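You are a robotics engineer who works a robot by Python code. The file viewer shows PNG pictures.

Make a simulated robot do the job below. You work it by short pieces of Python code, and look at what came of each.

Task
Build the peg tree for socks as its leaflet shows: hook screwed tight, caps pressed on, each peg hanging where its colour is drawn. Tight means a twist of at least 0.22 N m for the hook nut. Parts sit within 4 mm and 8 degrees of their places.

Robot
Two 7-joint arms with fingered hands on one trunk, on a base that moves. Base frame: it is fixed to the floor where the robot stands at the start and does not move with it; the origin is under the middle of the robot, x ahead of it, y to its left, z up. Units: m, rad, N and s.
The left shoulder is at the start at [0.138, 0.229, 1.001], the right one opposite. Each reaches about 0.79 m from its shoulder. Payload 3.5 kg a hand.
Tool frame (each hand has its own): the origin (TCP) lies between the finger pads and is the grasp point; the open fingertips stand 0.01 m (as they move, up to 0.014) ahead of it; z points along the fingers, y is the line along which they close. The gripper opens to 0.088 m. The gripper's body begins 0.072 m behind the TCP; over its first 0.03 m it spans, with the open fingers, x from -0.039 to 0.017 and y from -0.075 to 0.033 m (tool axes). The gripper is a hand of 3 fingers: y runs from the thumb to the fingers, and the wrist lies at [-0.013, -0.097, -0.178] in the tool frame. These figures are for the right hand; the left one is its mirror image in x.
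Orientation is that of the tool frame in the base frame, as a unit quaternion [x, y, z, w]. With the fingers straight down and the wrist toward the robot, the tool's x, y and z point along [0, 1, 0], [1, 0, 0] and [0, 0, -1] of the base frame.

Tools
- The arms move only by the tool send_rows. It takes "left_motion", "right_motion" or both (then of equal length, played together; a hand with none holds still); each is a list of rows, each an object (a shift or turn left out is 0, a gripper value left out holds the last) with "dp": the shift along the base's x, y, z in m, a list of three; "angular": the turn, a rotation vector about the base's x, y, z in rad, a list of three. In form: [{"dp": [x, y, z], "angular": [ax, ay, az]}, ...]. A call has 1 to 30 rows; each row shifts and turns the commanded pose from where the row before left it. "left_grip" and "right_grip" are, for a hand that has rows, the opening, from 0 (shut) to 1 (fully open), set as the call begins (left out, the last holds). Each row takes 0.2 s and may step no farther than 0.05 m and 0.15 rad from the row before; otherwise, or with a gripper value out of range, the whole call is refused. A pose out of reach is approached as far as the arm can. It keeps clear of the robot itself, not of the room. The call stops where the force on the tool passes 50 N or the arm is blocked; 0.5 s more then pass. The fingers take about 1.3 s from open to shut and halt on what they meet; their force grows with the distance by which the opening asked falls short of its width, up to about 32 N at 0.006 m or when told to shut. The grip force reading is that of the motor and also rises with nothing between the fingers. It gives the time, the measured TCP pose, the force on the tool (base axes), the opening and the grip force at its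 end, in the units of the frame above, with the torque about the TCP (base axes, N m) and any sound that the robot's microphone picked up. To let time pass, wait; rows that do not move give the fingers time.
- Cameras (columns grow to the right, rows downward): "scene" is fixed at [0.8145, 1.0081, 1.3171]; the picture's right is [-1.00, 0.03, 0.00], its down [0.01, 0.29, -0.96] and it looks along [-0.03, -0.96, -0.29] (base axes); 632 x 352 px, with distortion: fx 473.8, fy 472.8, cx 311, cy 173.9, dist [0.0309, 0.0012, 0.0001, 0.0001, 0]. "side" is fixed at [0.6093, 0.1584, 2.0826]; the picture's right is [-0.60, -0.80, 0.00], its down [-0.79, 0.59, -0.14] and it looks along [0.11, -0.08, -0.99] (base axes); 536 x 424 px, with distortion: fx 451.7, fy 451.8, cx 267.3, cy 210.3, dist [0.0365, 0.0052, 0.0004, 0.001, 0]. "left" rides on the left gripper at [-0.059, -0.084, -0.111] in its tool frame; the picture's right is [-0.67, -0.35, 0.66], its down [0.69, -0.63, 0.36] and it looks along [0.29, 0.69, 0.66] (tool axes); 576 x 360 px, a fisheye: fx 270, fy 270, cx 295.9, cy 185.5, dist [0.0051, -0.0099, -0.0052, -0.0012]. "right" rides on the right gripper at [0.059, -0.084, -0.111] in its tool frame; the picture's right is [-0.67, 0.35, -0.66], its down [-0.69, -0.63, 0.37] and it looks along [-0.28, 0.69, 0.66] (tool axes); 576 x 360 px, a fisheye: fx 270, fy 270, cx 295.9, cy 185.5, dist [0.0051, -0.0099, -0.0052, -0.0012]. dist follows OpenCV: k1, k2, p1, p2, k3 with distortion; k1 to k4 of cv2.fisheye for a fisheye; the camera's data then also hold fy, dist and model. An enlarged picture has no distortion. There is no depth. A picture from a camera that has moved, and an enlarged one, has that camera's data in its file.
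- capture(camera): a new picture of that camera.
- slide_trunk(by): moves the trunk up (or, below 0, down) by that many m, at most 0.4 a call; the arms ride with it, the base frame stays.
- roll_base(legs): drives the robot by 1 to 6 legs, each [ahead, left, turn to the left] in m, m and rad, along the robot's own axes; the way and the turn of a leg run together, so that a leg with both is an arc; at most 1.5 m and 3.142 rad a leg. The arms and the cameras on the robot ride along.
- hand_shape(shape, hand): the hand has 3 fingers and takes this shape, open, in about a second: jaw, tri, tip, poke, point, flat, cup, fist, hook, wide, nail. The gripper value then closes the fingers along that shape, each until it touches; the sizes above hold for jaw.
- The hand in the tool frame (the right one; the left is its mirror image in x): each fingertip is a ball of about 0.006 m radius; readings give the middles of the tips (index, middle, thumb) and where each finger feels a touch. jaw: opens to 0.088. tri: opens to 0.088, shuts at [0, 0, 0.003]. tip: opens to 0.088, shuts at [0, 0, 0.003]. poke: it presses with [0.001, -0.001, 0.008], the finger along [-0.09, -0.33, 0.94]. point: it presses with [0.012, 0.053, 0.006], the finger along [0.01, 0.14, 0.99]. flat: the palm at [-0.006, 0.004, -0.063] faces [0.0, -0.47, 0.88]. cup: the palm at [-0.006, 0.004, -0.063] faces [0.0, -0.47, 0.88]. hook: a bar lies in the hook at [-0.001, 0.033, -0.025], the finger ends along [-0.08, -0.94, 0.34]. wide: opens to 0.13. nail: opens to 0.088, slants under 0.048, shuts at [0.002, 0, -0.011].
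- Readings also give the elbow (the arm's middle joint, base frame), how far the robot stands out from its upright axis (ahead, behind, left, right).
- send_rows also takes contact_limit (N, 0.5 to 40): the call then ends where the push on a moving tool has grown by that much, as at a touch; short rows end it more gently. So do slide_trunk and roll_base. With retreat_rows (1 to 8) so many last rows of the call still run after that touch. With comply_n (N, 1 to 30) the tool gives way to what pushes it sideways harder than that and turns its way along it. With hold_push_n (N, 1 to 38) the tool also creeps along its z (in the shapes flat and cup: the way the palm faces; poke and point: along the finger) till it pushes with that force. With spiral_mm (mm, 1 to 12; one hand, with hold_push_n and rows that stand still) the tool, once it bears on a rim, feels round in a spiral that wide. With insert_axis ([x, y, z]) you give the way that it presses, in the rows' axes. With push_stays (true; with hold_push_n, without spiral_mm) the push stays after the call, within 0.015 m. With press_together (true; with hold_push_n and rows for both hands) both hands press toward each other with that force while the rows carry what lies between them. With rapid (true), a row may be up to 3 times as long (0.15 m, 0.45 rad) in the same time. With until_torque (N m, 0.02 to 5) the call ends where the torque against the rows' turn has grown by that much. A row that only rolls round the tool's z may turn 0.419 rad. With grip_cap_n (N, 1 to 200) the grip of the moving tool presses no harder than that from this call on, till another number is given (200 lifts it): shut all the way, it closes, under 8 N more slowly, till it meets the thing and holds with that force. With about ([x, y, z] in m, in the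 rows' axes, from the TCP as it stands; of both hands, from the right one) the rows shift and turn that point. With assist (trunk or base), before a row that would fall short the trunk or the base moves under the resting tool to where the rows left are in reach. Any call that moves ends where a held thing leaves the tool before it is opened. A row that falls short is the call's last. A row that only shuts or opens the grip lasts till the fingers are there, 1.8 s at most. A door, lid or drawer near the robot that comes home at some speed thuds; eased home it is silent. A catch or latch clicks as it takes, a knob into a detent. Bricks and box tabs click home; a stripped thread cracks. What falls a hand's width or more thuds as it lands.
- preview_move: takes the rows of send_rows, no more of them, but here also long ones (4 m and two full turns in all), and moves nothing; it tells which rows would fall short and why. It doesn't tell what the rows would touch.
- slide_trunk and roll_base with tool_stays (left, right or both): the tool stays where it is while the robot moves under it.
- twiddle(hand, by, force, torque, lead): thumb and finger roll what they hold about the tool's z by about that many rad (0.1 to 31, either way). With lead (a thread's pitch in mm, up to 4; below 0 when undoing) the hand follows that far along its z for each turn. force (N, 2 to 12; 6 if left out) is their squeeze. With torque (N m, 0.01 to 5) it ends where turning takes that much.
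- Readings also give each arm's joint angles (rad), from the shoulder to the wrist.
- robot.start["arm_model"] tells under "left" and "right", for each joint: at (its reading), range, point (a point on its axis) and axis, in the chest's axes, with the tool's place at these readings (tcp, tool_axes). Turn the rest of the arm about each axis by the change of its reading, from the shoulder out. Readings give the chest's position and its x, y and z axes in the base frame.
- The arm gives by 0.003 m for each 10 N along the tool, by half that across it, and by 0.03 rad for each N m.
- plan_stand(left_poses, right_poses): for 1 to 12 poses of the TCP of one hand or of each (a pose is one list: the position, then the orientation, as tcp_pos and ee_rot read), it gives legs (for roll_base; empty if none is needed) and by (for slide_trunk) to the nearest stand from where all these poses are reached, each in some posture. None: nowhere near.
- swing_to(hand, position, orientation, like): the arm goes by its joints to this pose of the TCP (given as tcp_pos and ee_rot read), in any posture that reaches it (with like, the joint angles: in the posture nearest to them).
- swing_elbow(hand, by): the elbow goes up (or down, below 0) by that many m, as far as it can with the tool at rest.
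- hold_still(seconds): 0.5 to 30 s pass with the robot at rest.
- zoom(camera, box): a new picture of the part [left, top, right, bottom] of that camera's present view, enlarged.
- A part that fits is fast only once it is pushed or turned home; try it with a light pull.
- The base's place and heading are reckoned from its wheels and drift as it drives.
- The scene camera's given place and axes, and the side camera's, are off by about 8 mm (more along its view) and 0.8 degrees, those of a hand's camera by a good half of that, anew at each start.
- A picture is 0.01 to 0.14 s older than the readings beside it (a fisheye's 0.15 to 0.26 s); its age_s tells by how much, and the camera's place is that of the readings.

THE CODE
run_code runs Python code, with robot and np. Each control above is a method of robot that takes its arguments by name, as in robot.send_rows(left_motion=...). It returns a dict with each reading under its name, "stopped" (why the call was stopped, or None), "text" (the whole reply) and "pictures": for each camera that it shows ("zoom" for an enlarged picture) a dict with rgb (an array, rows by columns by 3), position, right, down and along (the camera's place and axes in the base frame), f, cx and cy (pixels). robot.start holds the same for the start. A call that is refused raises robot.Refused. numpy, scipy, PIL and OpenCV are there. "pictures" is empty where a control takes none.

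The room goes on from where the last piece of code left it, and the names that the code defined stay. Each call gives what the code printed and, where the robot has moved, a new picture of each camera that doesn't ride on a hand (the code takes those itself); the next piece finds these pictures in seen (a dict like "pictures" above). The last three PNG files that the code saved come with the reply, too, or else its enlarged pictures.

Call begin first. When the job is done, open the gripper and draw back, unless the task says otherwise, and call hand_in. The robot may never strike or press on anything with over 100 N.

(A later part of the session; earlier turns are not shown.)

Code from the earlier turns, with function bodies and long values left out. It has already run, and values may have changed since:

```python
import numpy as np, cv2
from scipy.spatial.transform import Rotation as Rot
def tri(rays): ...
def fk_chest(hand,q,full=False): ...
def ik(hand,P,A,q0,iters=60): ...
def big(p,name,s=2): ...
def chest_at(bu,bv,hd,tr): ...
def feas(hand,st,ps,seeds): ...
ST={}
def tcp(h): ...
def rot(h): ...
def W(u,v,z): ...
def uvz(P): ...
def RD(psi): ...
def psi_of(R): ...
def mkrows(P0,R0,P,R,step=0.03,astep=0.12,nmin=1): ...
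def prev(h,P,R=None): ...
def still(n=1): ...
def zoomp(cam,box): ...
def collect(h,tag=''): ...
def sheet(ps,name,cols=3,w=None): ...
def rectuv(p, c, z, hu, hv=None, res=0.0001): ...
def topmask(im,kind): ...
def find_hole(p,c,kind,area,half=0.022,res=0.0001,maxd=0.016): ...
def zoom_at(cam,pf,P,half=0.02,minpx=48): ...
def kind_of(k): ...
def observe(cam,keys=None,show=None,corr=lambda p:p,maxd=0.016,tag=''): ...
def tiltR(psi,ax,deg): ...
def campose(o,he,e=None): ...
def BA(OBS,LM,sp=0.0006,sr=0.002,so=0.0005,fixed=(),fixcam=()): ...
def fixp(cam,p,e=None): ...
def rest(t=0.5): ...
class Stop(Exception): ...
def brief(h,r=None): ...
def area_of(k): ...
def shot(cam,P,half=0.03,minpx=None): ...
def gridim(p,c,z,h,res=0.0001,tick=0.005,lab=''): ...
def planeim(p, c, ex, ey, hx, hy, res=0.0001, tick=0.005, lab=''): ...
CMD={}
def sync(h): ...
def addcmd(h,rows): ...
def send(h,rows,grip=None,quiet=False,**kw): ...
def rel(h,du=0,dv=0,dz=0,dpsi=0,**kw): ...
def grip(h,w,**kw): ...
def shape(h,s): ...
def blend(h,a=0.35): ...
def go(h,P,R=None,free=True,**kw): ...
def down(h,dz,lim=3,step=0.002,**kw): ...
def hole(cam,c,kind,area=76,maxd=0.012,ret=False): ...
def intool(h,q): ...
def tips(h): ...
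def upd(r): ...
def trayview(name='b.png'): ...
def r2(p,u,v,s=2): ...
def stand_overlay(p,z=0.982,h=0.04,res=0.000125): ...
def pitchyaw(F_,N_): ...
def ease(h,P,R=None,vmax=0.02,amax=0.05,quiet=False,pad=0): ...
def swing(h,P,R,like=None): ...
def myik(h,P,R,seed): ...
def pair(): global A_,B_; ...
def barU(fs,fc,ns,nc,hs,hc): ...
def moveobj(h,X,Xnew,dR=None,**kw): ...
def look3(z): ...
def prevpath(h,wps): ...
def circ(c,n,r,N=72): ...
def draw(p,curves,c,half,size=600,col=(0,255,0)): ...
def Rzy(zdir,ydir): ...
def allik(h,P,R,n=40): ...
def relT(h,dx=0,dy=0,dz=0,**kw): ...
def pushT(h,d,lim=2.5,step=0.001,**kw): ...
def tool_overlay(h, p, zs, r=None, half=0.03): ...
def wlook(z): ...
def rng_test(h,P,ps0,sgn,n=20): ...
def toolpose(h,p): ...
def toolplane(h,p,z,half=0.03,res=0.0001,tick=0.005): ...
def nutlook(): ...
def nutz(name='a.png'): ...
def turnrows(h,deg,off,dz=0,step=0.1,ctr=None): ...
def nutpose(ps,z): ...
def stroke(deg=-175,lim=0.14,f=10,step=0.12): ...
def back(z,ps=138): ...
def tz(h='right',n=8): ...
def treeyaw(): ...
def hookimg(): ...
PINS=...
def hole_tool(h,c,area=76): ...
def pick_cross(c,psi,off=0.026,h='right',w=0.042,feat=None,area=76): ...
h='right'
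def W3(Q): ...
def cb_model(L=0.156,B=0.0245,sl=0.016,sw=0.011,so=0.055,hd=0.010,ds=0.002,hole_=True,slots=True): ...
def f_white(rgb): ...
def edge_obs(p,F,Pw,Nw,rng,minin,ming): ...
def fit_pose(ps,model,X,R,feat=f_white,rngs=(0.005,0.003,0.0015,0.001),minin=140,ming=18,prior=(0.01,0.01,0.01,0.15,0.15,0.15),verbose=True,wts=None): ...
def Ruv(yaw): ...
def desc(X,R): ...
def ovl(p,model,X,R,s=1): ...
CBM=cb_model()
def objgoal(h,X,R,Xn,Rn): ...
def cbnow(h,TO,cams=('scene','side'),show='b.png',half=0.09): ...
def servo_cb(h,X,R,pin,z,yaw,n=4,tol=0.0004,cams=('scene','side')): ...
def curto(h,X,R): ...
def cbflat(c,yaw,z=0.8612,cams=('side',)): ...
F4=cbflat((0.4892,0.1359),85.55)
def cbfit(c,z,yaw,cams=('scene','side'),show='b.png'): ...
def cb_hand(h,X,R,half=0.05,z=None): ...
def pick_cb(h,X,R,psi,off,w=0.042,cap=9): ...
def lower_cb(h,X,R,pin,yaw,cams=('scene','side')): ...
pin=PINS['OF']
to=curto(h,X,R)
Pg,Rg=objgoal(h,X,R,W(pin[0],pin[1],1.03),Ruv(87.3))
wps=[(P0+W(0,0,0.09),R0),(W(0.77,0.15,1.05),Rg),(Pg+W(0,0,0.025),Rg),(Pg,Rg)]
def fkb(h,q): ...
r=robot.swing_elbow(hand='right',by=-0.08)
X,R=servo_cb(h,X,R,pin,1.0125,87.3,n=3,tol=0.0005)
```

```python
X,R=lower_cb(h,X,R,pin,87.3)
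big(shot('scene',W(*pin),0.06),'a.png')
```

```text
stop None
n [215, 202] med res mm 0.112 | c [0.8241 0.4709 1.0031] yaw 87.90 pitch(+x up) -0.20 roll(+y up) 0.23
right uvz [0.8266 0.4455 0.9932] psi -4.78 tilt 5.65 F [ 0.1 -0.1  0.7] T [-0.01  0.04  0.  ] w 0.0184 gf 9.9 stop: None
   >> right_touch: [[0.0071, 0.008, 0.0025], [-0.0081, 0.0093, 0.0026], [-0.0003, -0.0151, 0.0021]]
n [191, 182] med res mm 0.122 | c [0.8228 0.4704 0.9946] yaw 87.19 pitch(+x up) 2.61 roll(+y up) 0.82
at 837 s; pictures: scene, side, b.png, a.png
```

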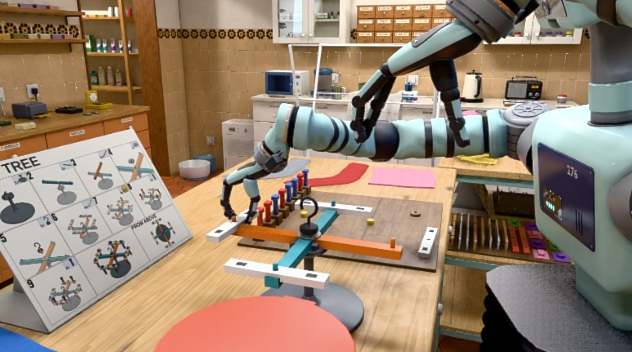

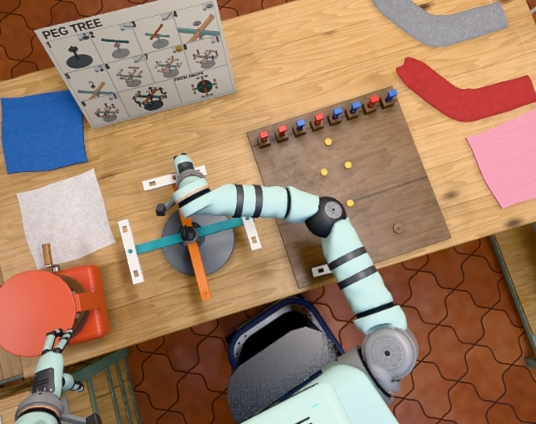

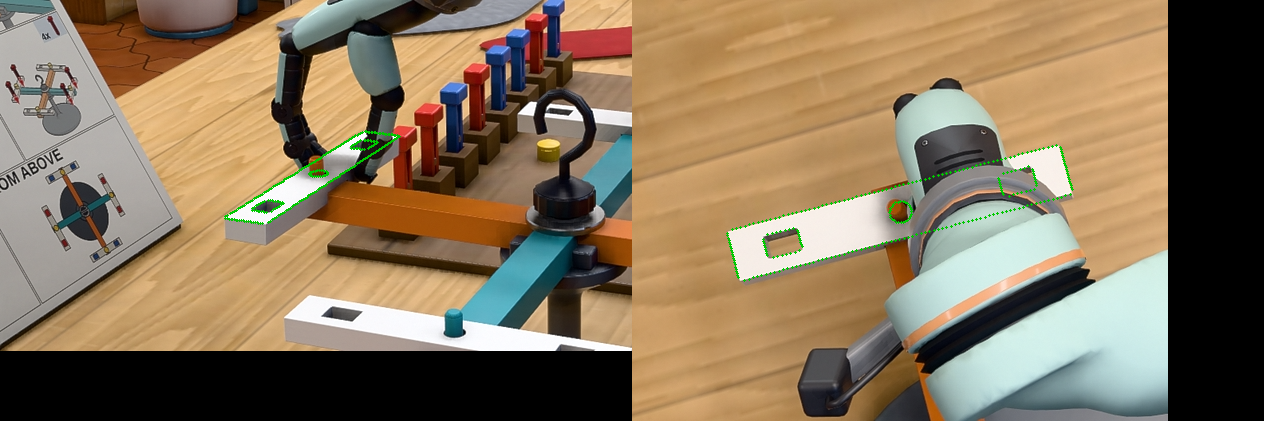

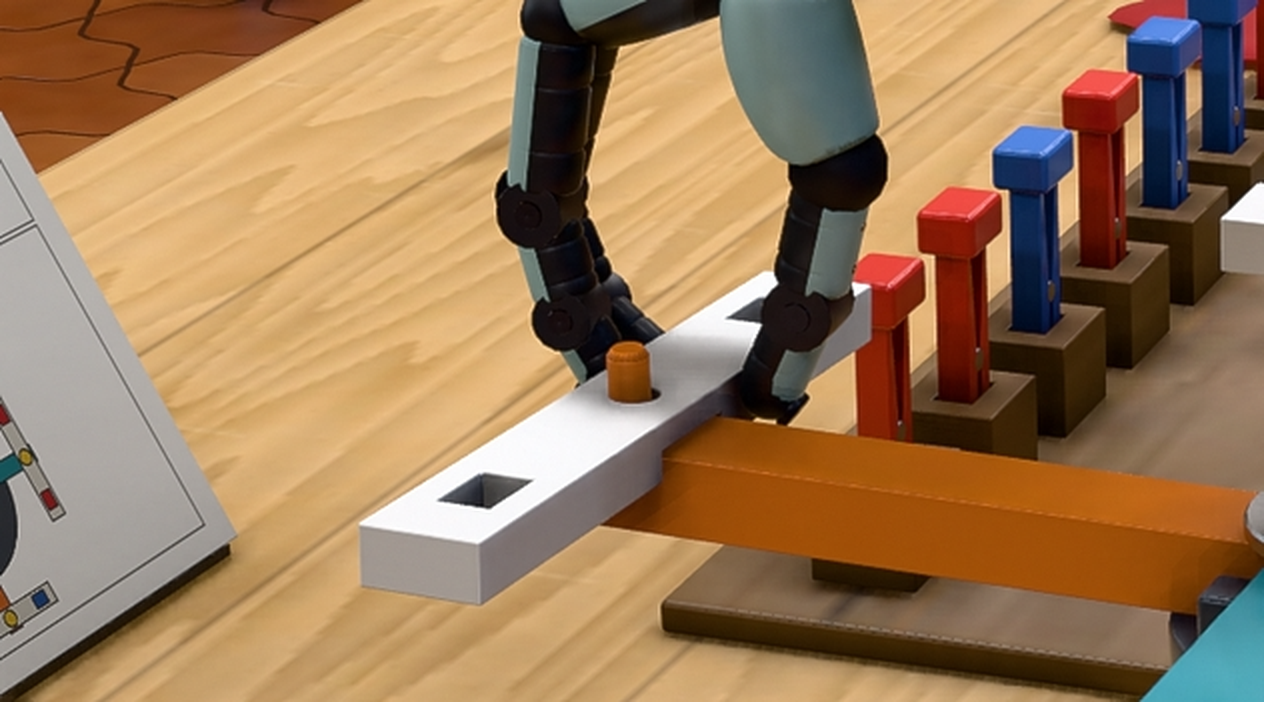

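```python
grip(h,0.042,quiet=True);rest()
rel(h,dv=-0.002,dz=0.03,step=0.006,quiet=True);rel(h,dz=0.04,quiet=True)
go(h,W(0.74,0.15,1.06),RD(10),quiet=True);rest()
XOF=cbfit(pin,0.994,87.3)
pin=PINS['ON']
for ps0,ps1 in((175.6,177.3),(-4.4,-2.7)):
    T4=F4[0]*[1,1,0]-RD(ps0).apply([0.026,0,0]);TON=W(pin[0],pin[1],0)-RD(ps1).apply([0.026,0,0])
    print(ps0,str(prevpath(h,[(W(0.62,0.13,1.0),RD(90 if ps0>90 else 0)),(T4+W(0,0,0.95),RD(ps0)),(T4+W(0,0,0.857),RD(ps0)),(T4+W(0,0,1.05),RD(ps0)),(TON+W(0,0,1.05),RD(ps1)),(TON+W(0,0,0.99),RD(ps1))]))[:400])
    print(allik(h,T4+W(0,0,0.857),RD(ps0)));print(allik(h,TON+W(0,0,1.0),RD(ps1)))
```

```text
ay([ 0.504 , -0.0846,  1.1444])), (np.float64(0.24372765539992614), array([ 1.3447,  1.4911, -1.5152,  2.2695,  2.5209, -1.5794, -1.458 ]), array([ 0.5065, -0.0815,  1.1532])), (np.float64(0.24368450021791688), array([ 1.2864,  1.4886, -1.4453,  2.2696, -1.5764,  1.6091,  0.75  ]), array([ 0.5046, -0.0839,  1.1466])), (np.float64(0.2435715918010266), array([ 1.4659,  1.49  , -1.6608,  2.2697,  2.5169, -1.5179, -1.5085]), array([ 0.5103, -0.0759,  1.1666])), (np.float64(0.24335521430654827), array([ 1.4427,  1.4907, -1.6326,  2.2699, -1.5187,  1.5297,  0.7482]), array([ 0.5096, -0.077 ,  1.164 ])), (np.float64(0.23070680246426356), array([ 2.0141,  1.3636, -2.3349,  2.2544, -1.2305,  1.2035,  0.6757]), array([ 0.5296, -0.031 ,  1.2344])), (np.float64(0.21160440326029928), array([ 0.6281,  1.2675, -0.6159,  2.2464,  2.6507, -2.1561, -0.9996]), array([ 0.473 , -0.0958,  1.0362])), (np.float64(0.20330968978187425), array([ 2.0347,  1.3522, -2.3623,  2.2526,  2.5802, -1.188 , -1.8223]), array([ 0.5306, -0.0279,  1.2377])), (np.float64(0.1159673365285463), array([ 2.0997,  1.3109, -2.4497,  2.2492,  2.6093, -1.1348, -1.8848]), array([ 0.5336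, -0.0167,  1.2486])), (np.float64(0.09885359662810966), array([ 2.112 ,  1.3015, -2.4668,  2.2489,  2.616 , -1.1231, -1.8989]), array([ 0.5343, -0.0142,  1.2508])), (np.float64(0.07029236020721719), array([ 2.133 ,  1.2857, -2.4953,  2.2484, -1.111 ,  1.1047,  0.6219]), array([ 0.5352, -0.01  ,  1.2547])), (np.float64(0.060285953408131476), array([ 0.4995,  1.1101, -0.4157,  2.2388,  2.8021, -2.4725, -0.7296]), array([ 0.4584, -0.0846,  0.9881]))]
[(np.float64(0.8471562715285725), array([ 1.994 ,  0.4457, -1.5456,  1.3107, -1.143 ,  1.7757,  0.8927]), array([0.5809, 0.2386, 1.2126])), (np.float64(0.846650621704282), array([ 2.0389,  0.4452, -1.6152,  1.3106, -1.0632,  1.7403,  0.8664]), array([0.5767, 0.2411, 1.224 ])), (np.float64(0.8464750389371795), array([ 1.9768,  0.445 , -1.519 ,  1.3107, -1.1737,  1.7903,  0.9017]), array([0.5823, 0.2378, 1.2081])), (np.float64(0.8461109985471261), array([ 1.9665,  0.4447, -1.5029,  1.3112, -1.1921,  1.7989,  0.9072]), array([0.5831, 0.2373, 1.2054])), (np.float64(0.837729877156492), array([ 1.9021,  0.4363, -1.4027,  1.31  , -1.3104,  1.8611,  0.9335]), array([0.5874, 0.2355, 1.188 ])), (np.float64(0.8129601615494828), array([ 1.8066,  0.4115, -1.2517,  1.309 , -1.4958,  1.9699,  0.9561]), array([0.5912, 0.2351, 1.161 ])), (np.float64(0.7923639308861885), array([ 1.756 ,  0.3909, -1.1698,  1.307 , -1.6023,  2.0384,  0.9572]), array([0.5918, 0.2364, 1.1459])), (np.float64(0.7716854665475701), array([ 2.1535,  0.4289, -1.7939,  1.3096, -0.8607,  1.6674,  0.7814]), array([0.5631, 0.2502, 1.2516])), (np.float64(0.7545717444247888), array([ 1.7103,  0.368 , -1.0943,  1.3054, -1.7057,  2.1078,  0.9507]), array([0.5914, 0.2384, 1.132 ])), (np.float64(0.7464794289158196), array([ 1.7053,  0.3652, -1.0859,  1.3052, -1.7175,  2.1159,  0.9495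]), array([0.5913, 0.2387, 1.1305])), (np.float64(0.6971641621031974), array([ 2.2005,  0.4155, -1.8685,  1.3085, -0.7771,  1.6454,  0.7386]), array([0.5562, 0.2553, 1.2621])), (np.float64(0.6929627283614299), array([ 2.2032,  0.4148, -1.8727,  1.3088, -0.7722,  1.644 ,  0.7363]), array([0.5558, 0.2556, 1.2627])), (np.float64(0.6886326006592189), array([ 1.6716,  0.3448, -1.0284,  1.3037, -1.8008,  2.1737,  0.938 ]), array([0.5903, 0.2408, 1.1199])), (np.float64(0.6218042671170334), array([ 1.6361,  0.3205, -0.9668,  1.3026, -1.8953,  2.2405,  0.9196]), array([0.5886, 0.2437, 1.1086])), (np.float64(0.584376641172625), array([ 2.2702,  0.3881, -1.9813,  1.3066, -0.6508,  1.6216,  0.6663]), array([0.5446, 0.2642, 1.2768])), (np.float64(0.5685571457374765), array([ 2.2799,  0.3835, -1.9971,  1.3063, -0.6331,  1.6192,  0.6555]), array([0.5429, 0.2656, 1.2787])), (np.float64(0.5680058890432229), array([ 1.61  ,  0.3007, -0.9202,  1.302 , -1.9705,  2.2943,  0.9011]), array([0.5869, 0.2461, 1.1002])), (np.float64(0.4051386286786238), array([ 2.3762,  0.3263, -2.1605,  1.3028, -0.4521,  1.6097,  0.5338]), array([0.5232, 0.2815, 1.2963])), (np.float64(0.3698185808333485), array([ 2.3961,  0.3113, -2.1958,  1.3016, -0.4135,  1.612 ,  0.5052]), array([0.5185, 0.2853, 1.2994])), (np.float64(0.2582170086807096), array([ 2.4567,  0.2591, -2.3074,  1.2992, -0.2935,  1.6263,  0.411 ]), array([0.5032, 0.2982, 1.3079])), (np.float64(0.16112691509001253), array([ 2.3411,  0.3498, -2.1004,  1.3041, -2.7012, -1.61  , -1.602 ]), array([0.5308, 0.2752, 1.2903])), (np.float64(0.07063889693510639), array([ 2.2895,  0.3788, -2.0136,  1.3058, -2.7917, -1.6171, -1.5327]), array([0.5411, 0.267 , 1.2806]))]
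-4.4 right hand would fall short: row 2, 3, 4, 5, 6 (row 2: joint 4 at its end (1 is at the shoulder); short by 0.127 m and 0.07 rad; another posture of the arm reaches the last pose; with assist the robot looks for a place from which the rows are in reach)
[]
[(np.float64(0.3853620139396936), array([ 2.1428,  0.5684, -1.5123,  2.1279, -2.4225,  2.0179, -1.5174]), array([0.5691, 0.2115, 1.2662])), (np.float64(0.385290104830982), array([ 2.1246,  0.5673, -1.4954,  2.128 , -2.4472,  2.0465, -1.5364]), array([0.5714, 0.2111, 1.2614])), (np.float64(0.3852052491471163), array([ 2.1978,  0.5703, -1.563 ,  2.1281, -2.3521,  1.934 , -1.4636]), array([0.5616, 0.2131, 1.2803])), (np.float64(0.22924547626126035), array([ 2.7378,  0.4298, -2.0551,  2.119 ,  2.0101, -1.1535,  2.6283]), array([0.4464, 0.2539, 1.3871])), (np.float64(0.2150542963467248), array([ 1.9925,  0.5485, -1.374 ,  2.1265, -2.6473,  2.2661, -1.7002]), array([0.5855, 0.2096, 1.2251])), (np.float64(0.09900450246116455), array([ 2.2484,  0.5694, -1.6091,  2.1273,  2.0314, -1.8592,  2.903 ]), array([0.5541, 0.2151, 1.2928])), (np.float64(0.09136272716796423), array([ 1.9259,  0.5325, -1.3129,  2.1254, -2.771 ,  2.3913, -1.8065]), array([0.5907, 0.2098, 1.2058])), (np.float64(0.07320061558536128), array([ 2.8939,  0.3278, -2.1915,  2.1141, -1.5608,  0.9142, -1.1177]), array([0.3979, 0.2751, 1.4022])), (np.float64(0.07291109603181578), array([ 2.2036,  0.5704, -1.5678,  2.1275,  2.0429, -1.9256,  2.9291]), array([0.5608, 0.2133, 1.2817])), (np.float64(0.07094986536095149), array([ 2.2003,  0.5704, -1.5648,  2.1276,  2.0438, -1.9305,  2.931 ]), array([0.5613, 0.2132, 1.2809])), (np.float64(0.0691617958533497), array([ 1.7893,  0.4855, -1.1887,  2.1221,  2.3511, -2.7219, -2.9328]), array([0.5971, 0.2127, 1.1639])), (np.float64(0.0653949291984186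), array([ 2.9017,  0.3214, -2.1981,  2.1127,  2.0679, -0.9023,  2.4982]), array([0.3953, 0.2764, 1.4026])), (np.float64(0.06507339687884395), array([ 2.1914,  0.5705, -1.5565,  2.1279,  2.0466, -1.9445,  2.9369]), array([0.5626, 0.2129, 1.2787])), (np.float64(0.061536711883430684), array([ 2.1847,  0.5701, -1.5506,  2.1275,  2.0484, -1.9541,  2.9404]), array([0.5635, 0.2127, 1.2769])), (np.float64(0.06092122449007986), array([ 2.9061,  0.3179, -2.2021,  2.1122,  2.071 , -0.8954,  2.4935]), array([0.3938, 0.2771, 1.4028])), (np.float64(0.060905406641258875), array([ 2.9062,  0.3179, -2.2021,  2.1122,  2.071 , -0.8954,  2.4935]), array([0.3938, 0.2771, 1.4028])), (np.float64(0.0602723965528682), array([ 2.9068,  0.3174, -2.2026,  2.1122,  2.0713, -0.8944,  2.493 ]), array([0.3936, 0.2772, 1.4029])), (np.float64(0.06015485949176913), array([ 2.1824,  0.57  , -1.5484,  2.1275,  2.0491, -1.9575,  2.9418]), array([0.5638, 0.2127, 1.2764])), (np.float64(0.06000000000000005), array([ 2.1821,  0.57  , -1.5482,  2.1274,  2.0492, -1.9579,  2.942 ]), array([0.5638, 0.2127, 1.2763])), (np.float64(0.06000000000000005), array([ 2.1821,  0.57  , -1.5482,  2.1274,  2.0492, -1.958 ,  2.942 ]), array([0.5638, 0.2127, 1.2763])), (np.float64(0.06000000000000005), array([ 2.1812,  0.5703, -1.5474,  2.1273,  2.0494, -1.959 ,  2.942 ]), array([0.564 , 0.2126, 1.2761])), (np.float64(0.06000000000000005), array([ 2.9071,  0.3176, -2.2027,  2.1121,  2.0716, -0.8943,  2.4924]), array([0.3935, 0.2771, 1.4029]))]
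at 845 s; pictures: scene, side, b.png
```

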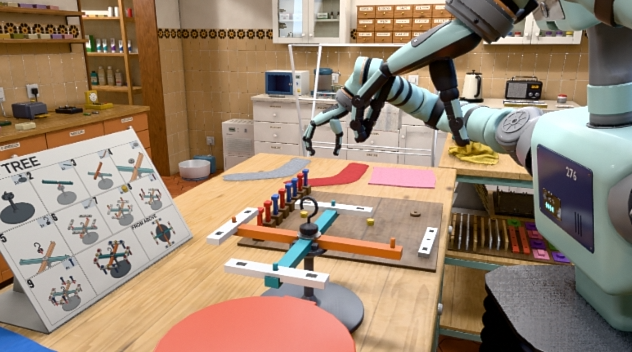

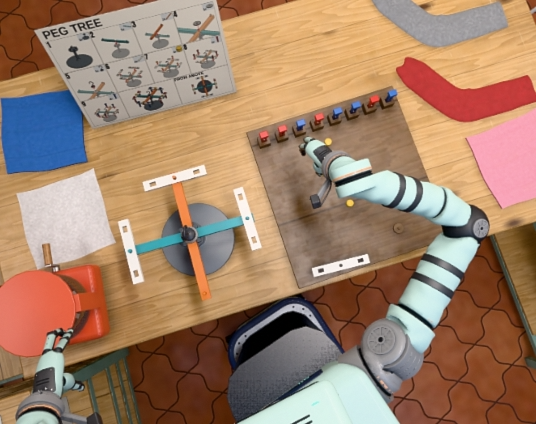

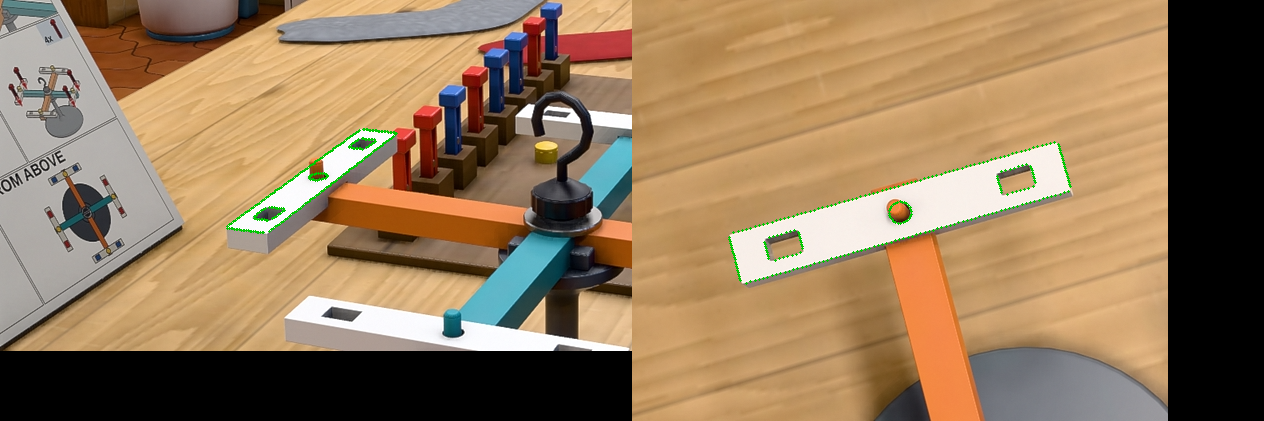

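```python
print(desc(*XOF))
go(h,W(0.68,0.05,1.10),RD(60),quiet=True);rest()
q=np.array(ST['right_joint angles']);print(np.round(q,2))
Ps,Rs=W(0.56,0.10,1.08),RD(150)
qb=myik(h,Ps,Rs,[1.1,1.7,-1.2,2.0,-1.4,1.6,0.5]);print(qb);qb=qb[0]
tr=np.array([uvz(fkb(h,q+(qb-q)*t)[0]) for t in np.linspace(0,1,9)]);print(np.round(tr,3))
```

```text
c [0.8229 0.4707 0.994 ] yaw 87.75 pitch(+x up) -0.03 roll(+y up) 1.30
[ 0.41  1.48  0.4   1.74  2.54 -1.96  0.25]
(array([ 1.4253,  1.8074, -1.001 ,  1.9442, -1.4152,  2.2806,  0.5985]), np.float64(0.00021061190763055522), array([ 0.4309, -0.1187,  1.2178]))
[[0.676 0.049 1.101]
 [0.759 0.075 1.134]
 [0.823 0.095 1.204]
 [0.832 0.137 1.286]
 [0.784 0.202 1.327]
 [0.708 0.258 1.292]
 [0.64  0.258 1.202]
 [0.595 0.192 1.116]
 [0.56  0.1   1.08 ]]
at 848 s; pictures: scene, side
```

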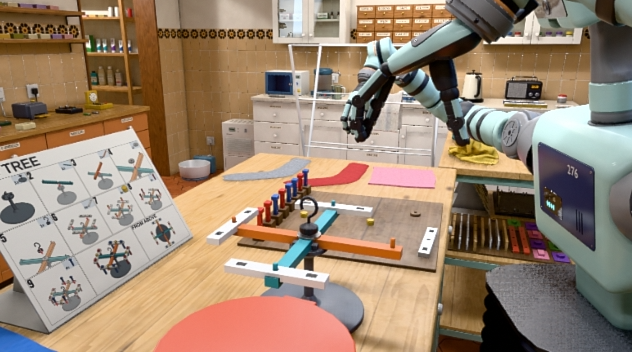

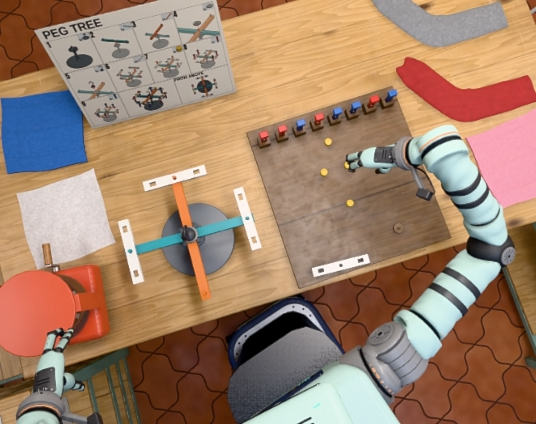

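```python
go(h,W(0.68,0.05,1.15),RD(40),quiet=True);rest()
Ps,Rs=W(0.60,0.07,1.14),RD(150)
qb=myik(h,Ps,Rs,qb)[0];print(np.round(qb,2))
swing(h,Ps,Rs,like=[float(x) for x in qb]);rest();print(np.round(ST['right_joint angles'],2))
ps0,ps1=175.6,177.3
T4=F4[0]*[1,1,0]-RD(ps0).apply([0.026,0,0]);TON=W(pin[0],pin[1],0)-RD(ps1).apply([0.026,0,0])
print(str(prevpath(h,[(T4+W(0,0,0.95),RD(ps0)),(T4+W(0,0,0.857),RD(ps0)),(T4+W(0,0,1.05),RD(ps0)),(TON+W(0,0,1.05),RD(ps1)),(TON+W(0,0,0.99),RD(ps1))]))[:400])
```

```text
[ 1.77  1.73 -1.24  1.64 -1.82  2.8   0.15]
right uvz [0.5997 0.069  1.14  ] psi 150.24 tilt 0.36 F [-0.   0.4 -0.6] T [ 0.   -0.01  0.02] w 0.0407 gf 0.0 stop: None
   q [1.693, 1.737, -1.15, 1.655, -1.857, 2.845, 0.122] elbow [ 0.4489 -0.1084  1.2292]
[ 1.69  1.74 -1.15  1.66 -1.86  2.84  0.12]
every row is in reach
at 855 s; pictures: scene, side
```

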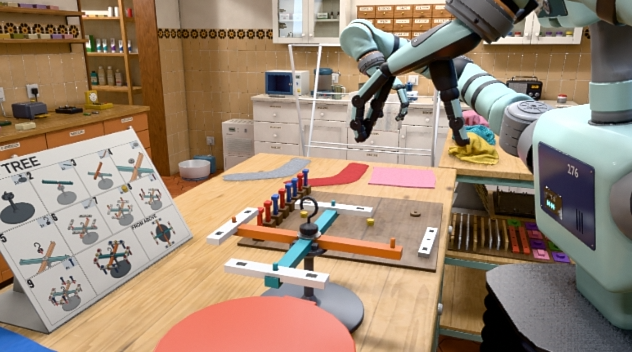

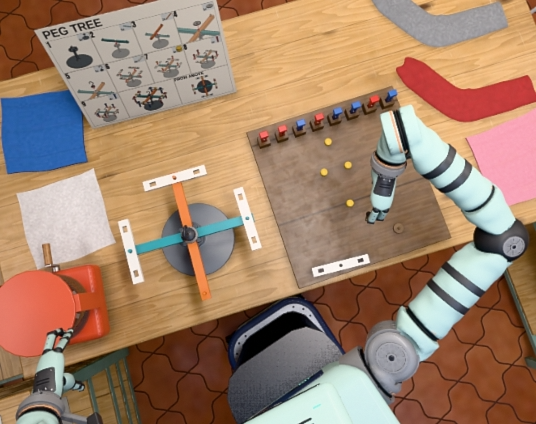

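```python
F4=cbflat((0.489,0.136),85.6)
X,R=pick_cb(h,F4[0],F4[1],175.6,0.026)
X,R=F4[0],F4[1]
to=curto(h,X,R)
P,Rt=CMD[h];ease(h,P+W(0,0,0.03),Rt,vmax=0.008,quiet=True);rest();tips(h)
X,R,ps=cbnow(h,(to[0],to[1]*Rot.from_rotvec([0,-0.03,0])))
```

```text
n [290] med res mm 0.309 | c [0.4893 0.1359 0.8612] yaw 85.52 pitch(+x up) 0.00 roll(+y up) -0.00
n [187] med res mm 0.018 | in tool [0.0268 0.0005 0.0225] axis deg 0.04
right uvz [0.4905 0.1618 0.8586] psi 175.55 tilt 0.11 F [-0.4 -1.   0.5] T [-0.03 -0.02  0.05] w 0.0423 gf 0.0 stop: None
n [169] med res mm 0.009 | in tool [0.0256 0.0007 0.0015] axis deg -0.02
   tips [[0.0082, 0.0144, 0.0042], [-0.0075, 0.014, 0.0024], [-0.0003, -0.0178, 0.002]] touch [[0.0064, 0.0105, 0.004], [-0.008, 0.0098, 0.0028], [-0.0002, -0.0138, 0.003]] w 0.0178 gf 8.8
   tips [[0.0082, 0.0144, 0.0042], [-0.0075, 0.014, 0.0024], [0.0003, -0.0184, 0.0033]] touch [[0.0072, 0.009, 0.0044], [-0.0073, 0.0098, 0.0035], [0.0001, -0.0141, 0.0032]] w 0.0177 gf 9.3
n [236, 183] med res mm 0.134 | c [0.4898 0.136  0.891 ] yaw 87.07 pitch(+x up) 2.17 roll(+y up) 6.04
at 870 s; pictures: scene, side, a.png, b.png
```

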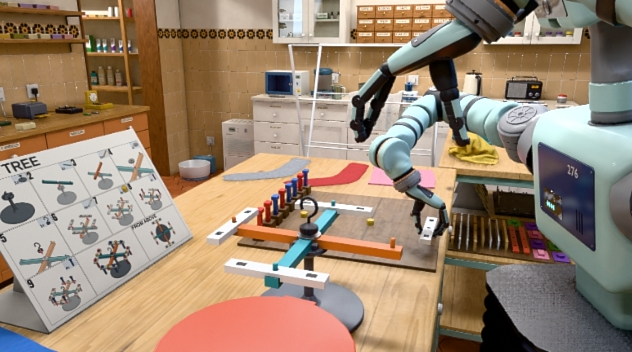

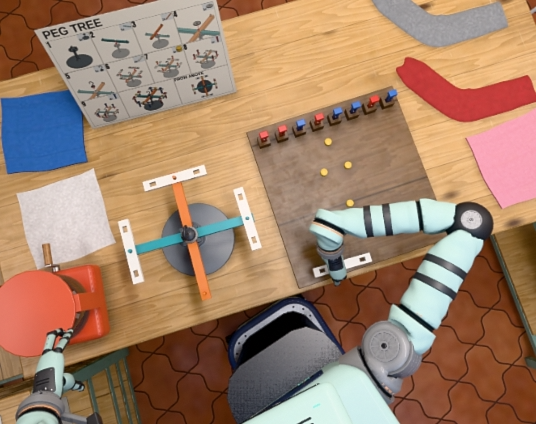

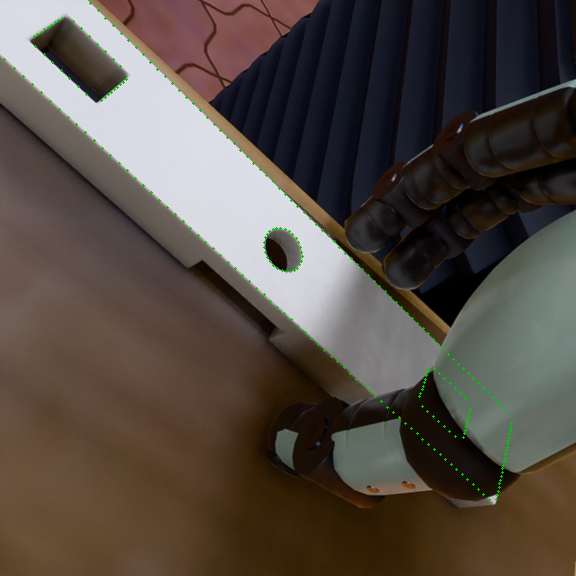

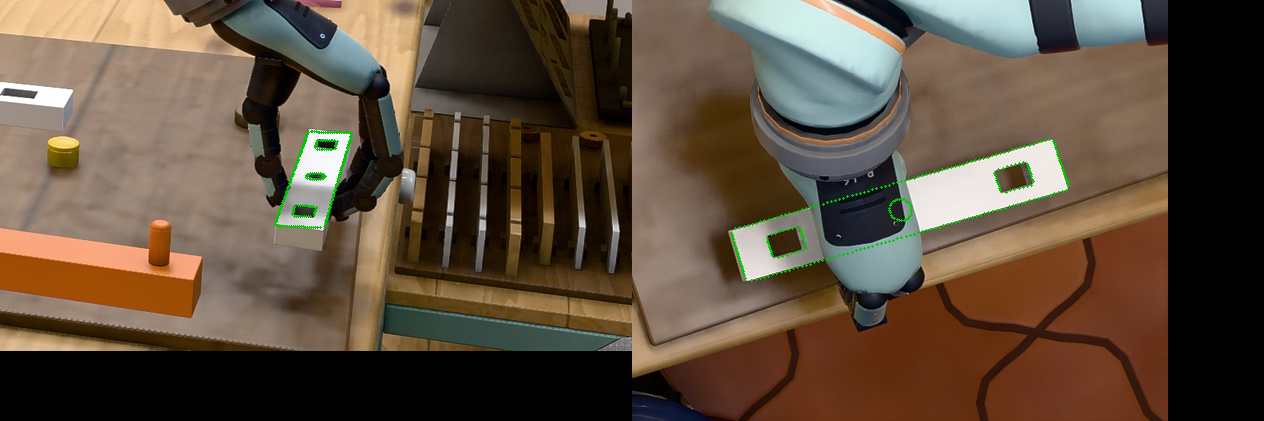

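```python
pr=shot(h,X+rot(h).apply([0.02,0,0]),0.065)
Xh,Rh=fit_pose([pr],CBM,X,R,minin=110);print(desc(Xh,Rh))
X,R=Xh,Rh
to=curto(h,X,R)
Pg,Rg=objgoal(h,X,R,W(pin[0],pin[1],1.03),Ruv(87.3))
P0,R0=CMD[h]
wps=[(P0+W(0.03,0,0.16),Rg),(Pg+W(0,0,0.025),Rg),(Pg,Rg)]
o=prevpath(h,wps+[(Pg-W(0,0,0.04),Rg)]);print(o)
for P,Rt in wps: ease(h,P,Rt,vmax=0.025,quiet=True);print(np.round(ST['right_joint angles'],2),uvz(np.array(ST['right_elbow'])))
rest();X,R,ps=cbnow(h,to)
big(shot('scene',W(*pin),0.06),'a.png');big(shot('right',W(*pin),0.04),'c.png',1)
```

```text
n [210] med res mm 0.011 | c [0.4885 0.1381 0.8892] yaw 87.05 pitch(+x up) 2.25 roll(+y up) -1.31
every row is in reach
[ 1.55  1.58 -1.09  2.15 -1.45  2.28  0.56] [ 0.4897 -0.0832  1.2062]
[ 1.9   0.44 -1.22  1.27 -1.45  2.09  0.97] [0.5897 0.2367 1.1966]
[ 1.86  0.43 -1.24  1.3  -1.46  2.04  0.98] [0.5898 0.2356 1.1772]
n [253, 215] med res mm 0.122 | c [0.5369 0.4827 1.0293] yaw 88.59 pitch(+x up) 1.29 roll(+y up) 5.22
at 879 s; pictures: scene, side, b.png, a.png, c.png
```

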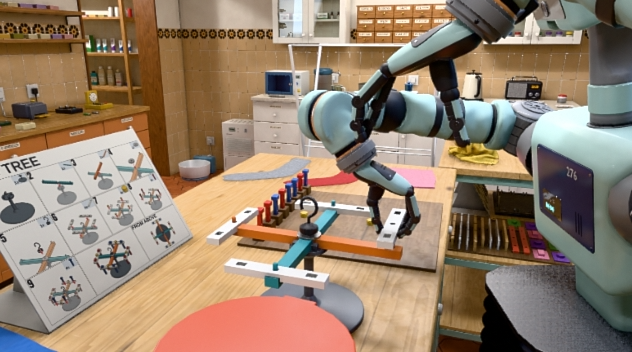

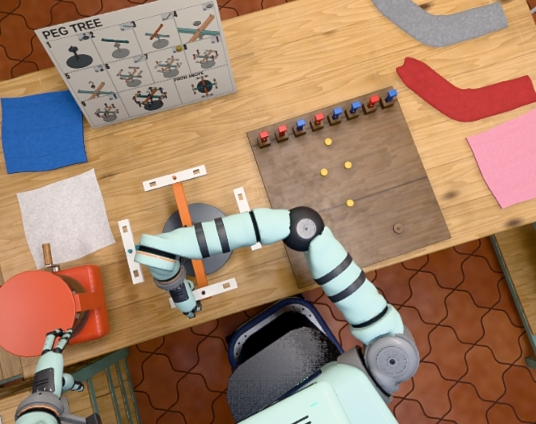

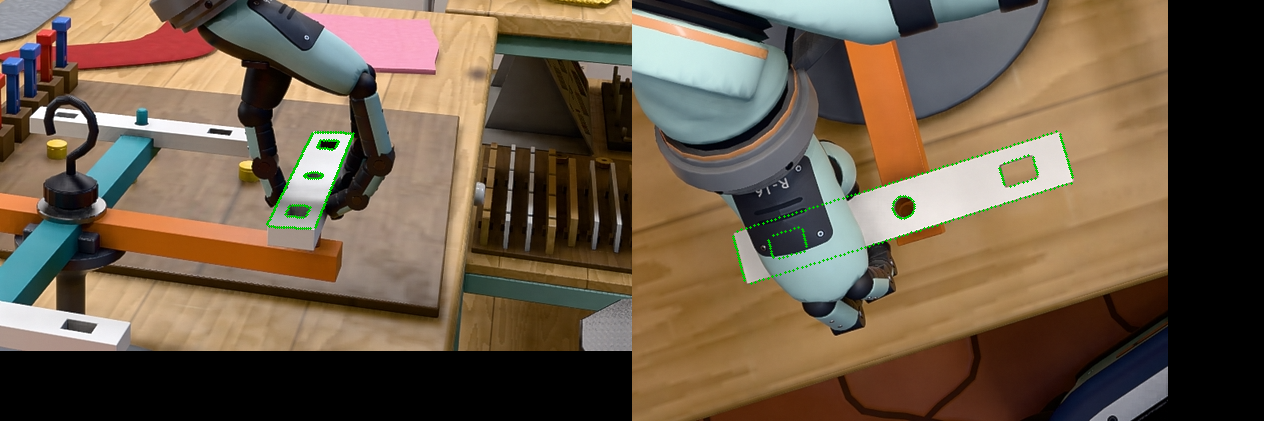

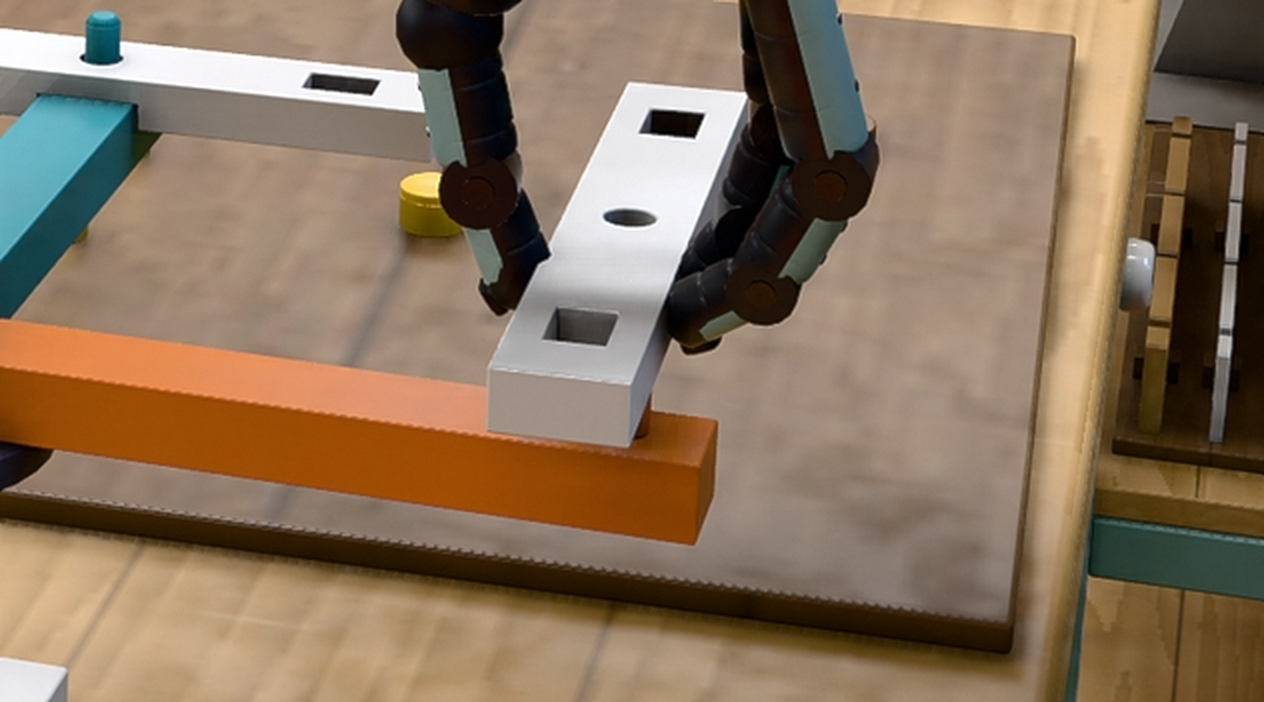

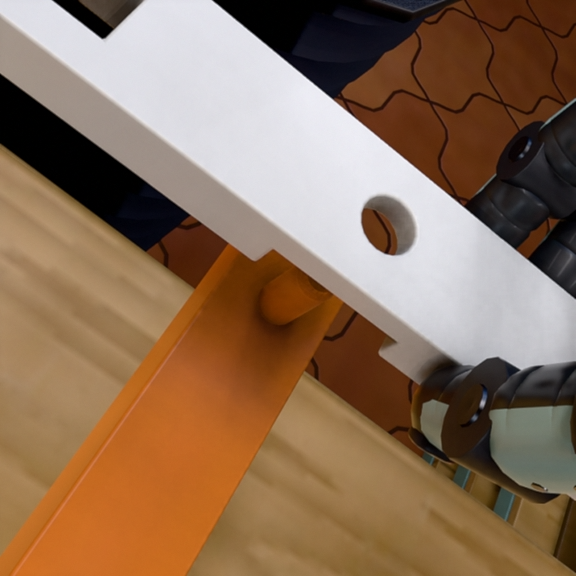

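```python
p=shot('scene',X+R.apply([0.07,0,-0.006]),0.03)
ims=[]
Xe=X+R.apply([0.078,0,0]);
ims.append(planeim(p,uvz(Xe)+[0,0,-0.006],uvz(Ruv(88.6).apply([0,1,0])),[0,0,1],0.02,0.015,res=0.00005,tick=0.002))
sheet(ims,'a.png')
```

```text
at 879 s; pictures: a.png
```

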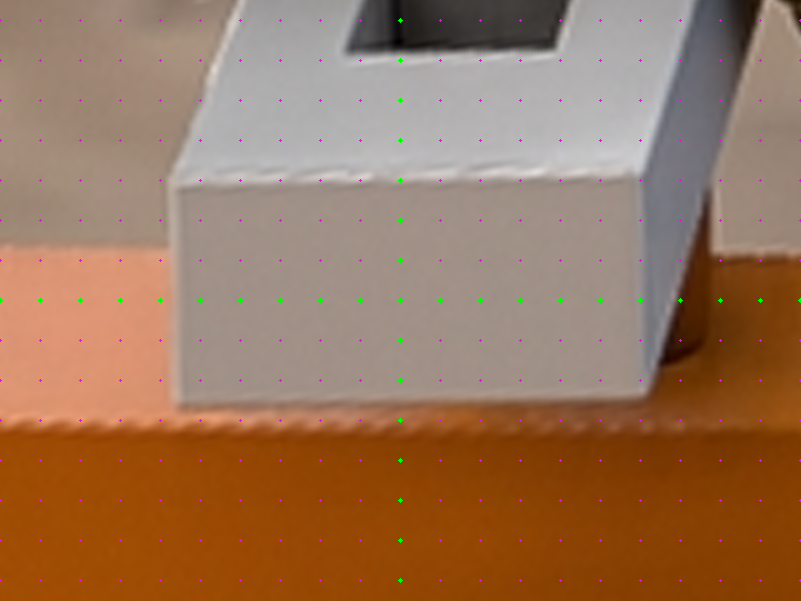

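```python
R=R*Rot.from_rotvec([np.radians(-4),0,0])
for B,L,sl,sw,hd in[(0.0245,0.156,0.016,0.011,0.010),(0.0238,0.1555,0.016,0.011,0.010),(0.0238,0.1555,0.0158,0.0106,0.0098),(0.0236,0.155,0.0156,0.0104,0.0096)]:
    M=cb_model(L=L,B=B,sl=sl,sw=sw,hd=hd);Xa,Ra=fit_pose(ps,M,X,R);print(desc(Xa,Ra))
```

```text
n [253, 215] med res mm 0.125 | c [0.5369 0.4827 1.0293] yaw 88.59 pitch(+x up) 1.30 roll(+y up) 5.23
n [276, 217] med res mm 0.098 | c [0.5369 0.4826 1.0293] yaw 88.60 pitch(+x up) 1.32 roll(+y up) 1.32
n [279, 218] med res mm 0.098 | c [0.5369 0.4825 1.0293] yaw 88.60 pitch(+x up) 1.32 roll(+y up) 1.21
n [274, 215] med res mm 0.099 | c [0.5369 0.4825 1.0293] yaw 88.61 pitch(+x up) 1.30 roll(+y up) 0.11
at 879 s; pictures: none, as the robot has not moved
```

```python
CBM=cb_model(L=0.1555,B=0.0238,sl=0.0158,sw=0.0106,hd=0.0098)
X,R=fit_pose(ps,CBM,X,R);print()
X,R=servo_cb(h,X,R,pin,1.021,87.3,n=1)
X,R=servo_cb(h,X,R,pin,1.0125,87.3,n=3,tol=0.0005)
brief(h)
big(shot('scene',W(*pin),0.06),'a.png')
```

```text
n [279, 218] med res mm 0.098 | 
n [269, 209] med res mm 0.096 | c [0.5341 0.4856 1.0203] yaw 86.81 pitch(+x up) 0.20 roll(+y up) 0.15
n [275, 209] med res mm 0.098 | c [0.535  0.4855 1.0136] yaw 87.28 pitch(+x up) 0.14 roll(+y up) 0.26
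n [266, 208] med res mm 0.095 | c [0.5344 0.4833 1.012 ] yaw 85.70 pitch(+x up) -1.69 roll(+y up) -0.78
n [281, 210] med res mm 0.099 | c [0.5356 0.4847 1.0127] yaw 89.10 pitch(+x up) -0.35 roll(+y up) -0.07
right uvz [0.5336 0.5105 1.0123] psi 176.44 tilt 2.41 F [ 0.2 -1.1  0. ] T [-0.01 -0.01  0.02] w 0.0162 gf 8.4 stop: None
at 886 s; pictures: scene, side, b.png, a.png
```

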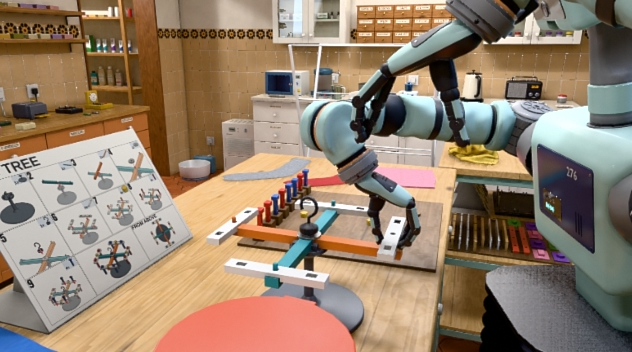

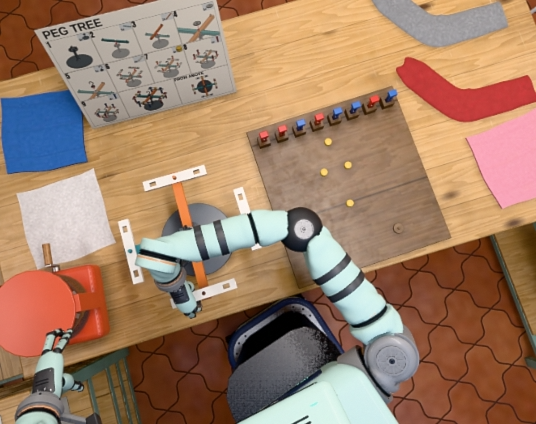

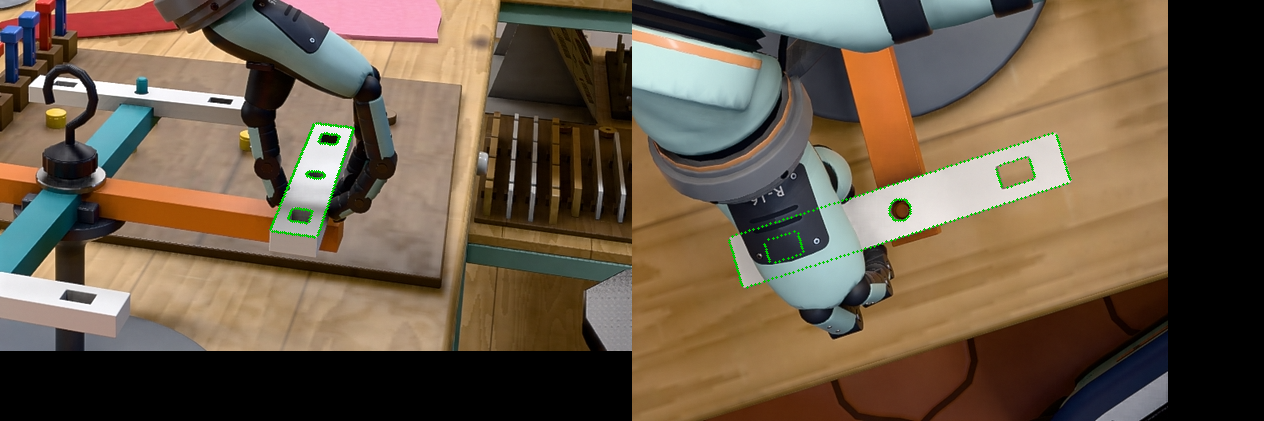

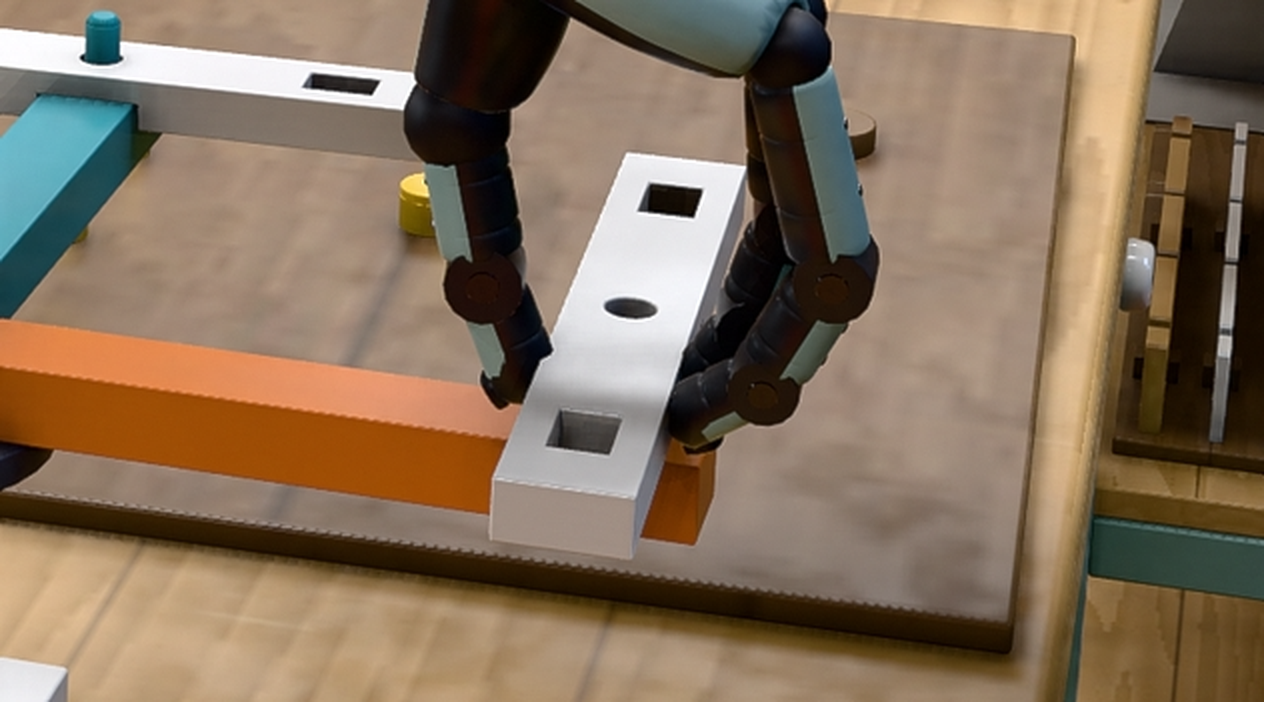

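```python
X,R=lower_cb(h,X,R,pin,87.3)
big(shot('scene',W(*pin),0.06),'a.png')
```

```text
stop None
n [274, 210] med res mm 0.100 | c [0.5353 0.4855 1.004 ] yaw 87.31 pitch(+x up) -0.32 roll(+y up) 0.08
right uvz [0.5345 0.5114 0.9922] psi 176.53 tilt 2.11 F [ 1.2 -0.   1.3] T [ 0.02  0.02 -0.02] w 0.0195 gf 9.3 stop: stopped in row 11 (right hand): the force on the tool changed by as much as was asked; the commanded pose now lies on the row's line, as far along as the tool got
   >> right_touch: [[0.0065, 0.0099, 0.0046], [-0.0068, 0.0098, 0.0031], [-0.0011, -0.0145, 0.0024]] | stopped in row 11 (right hand): the force on the tool changed by as much as was asked; the commanded pose now lies on the row's line, as far along as the tool got
n [271, 211] med res mm 0.099 | c [0.5356 0.4858 0.9945] yaw 87.81 pitch(+x up) -1.12 roll(+y up) 0.32
at 892 s; pictures: scene, side, b.png, a.png
```

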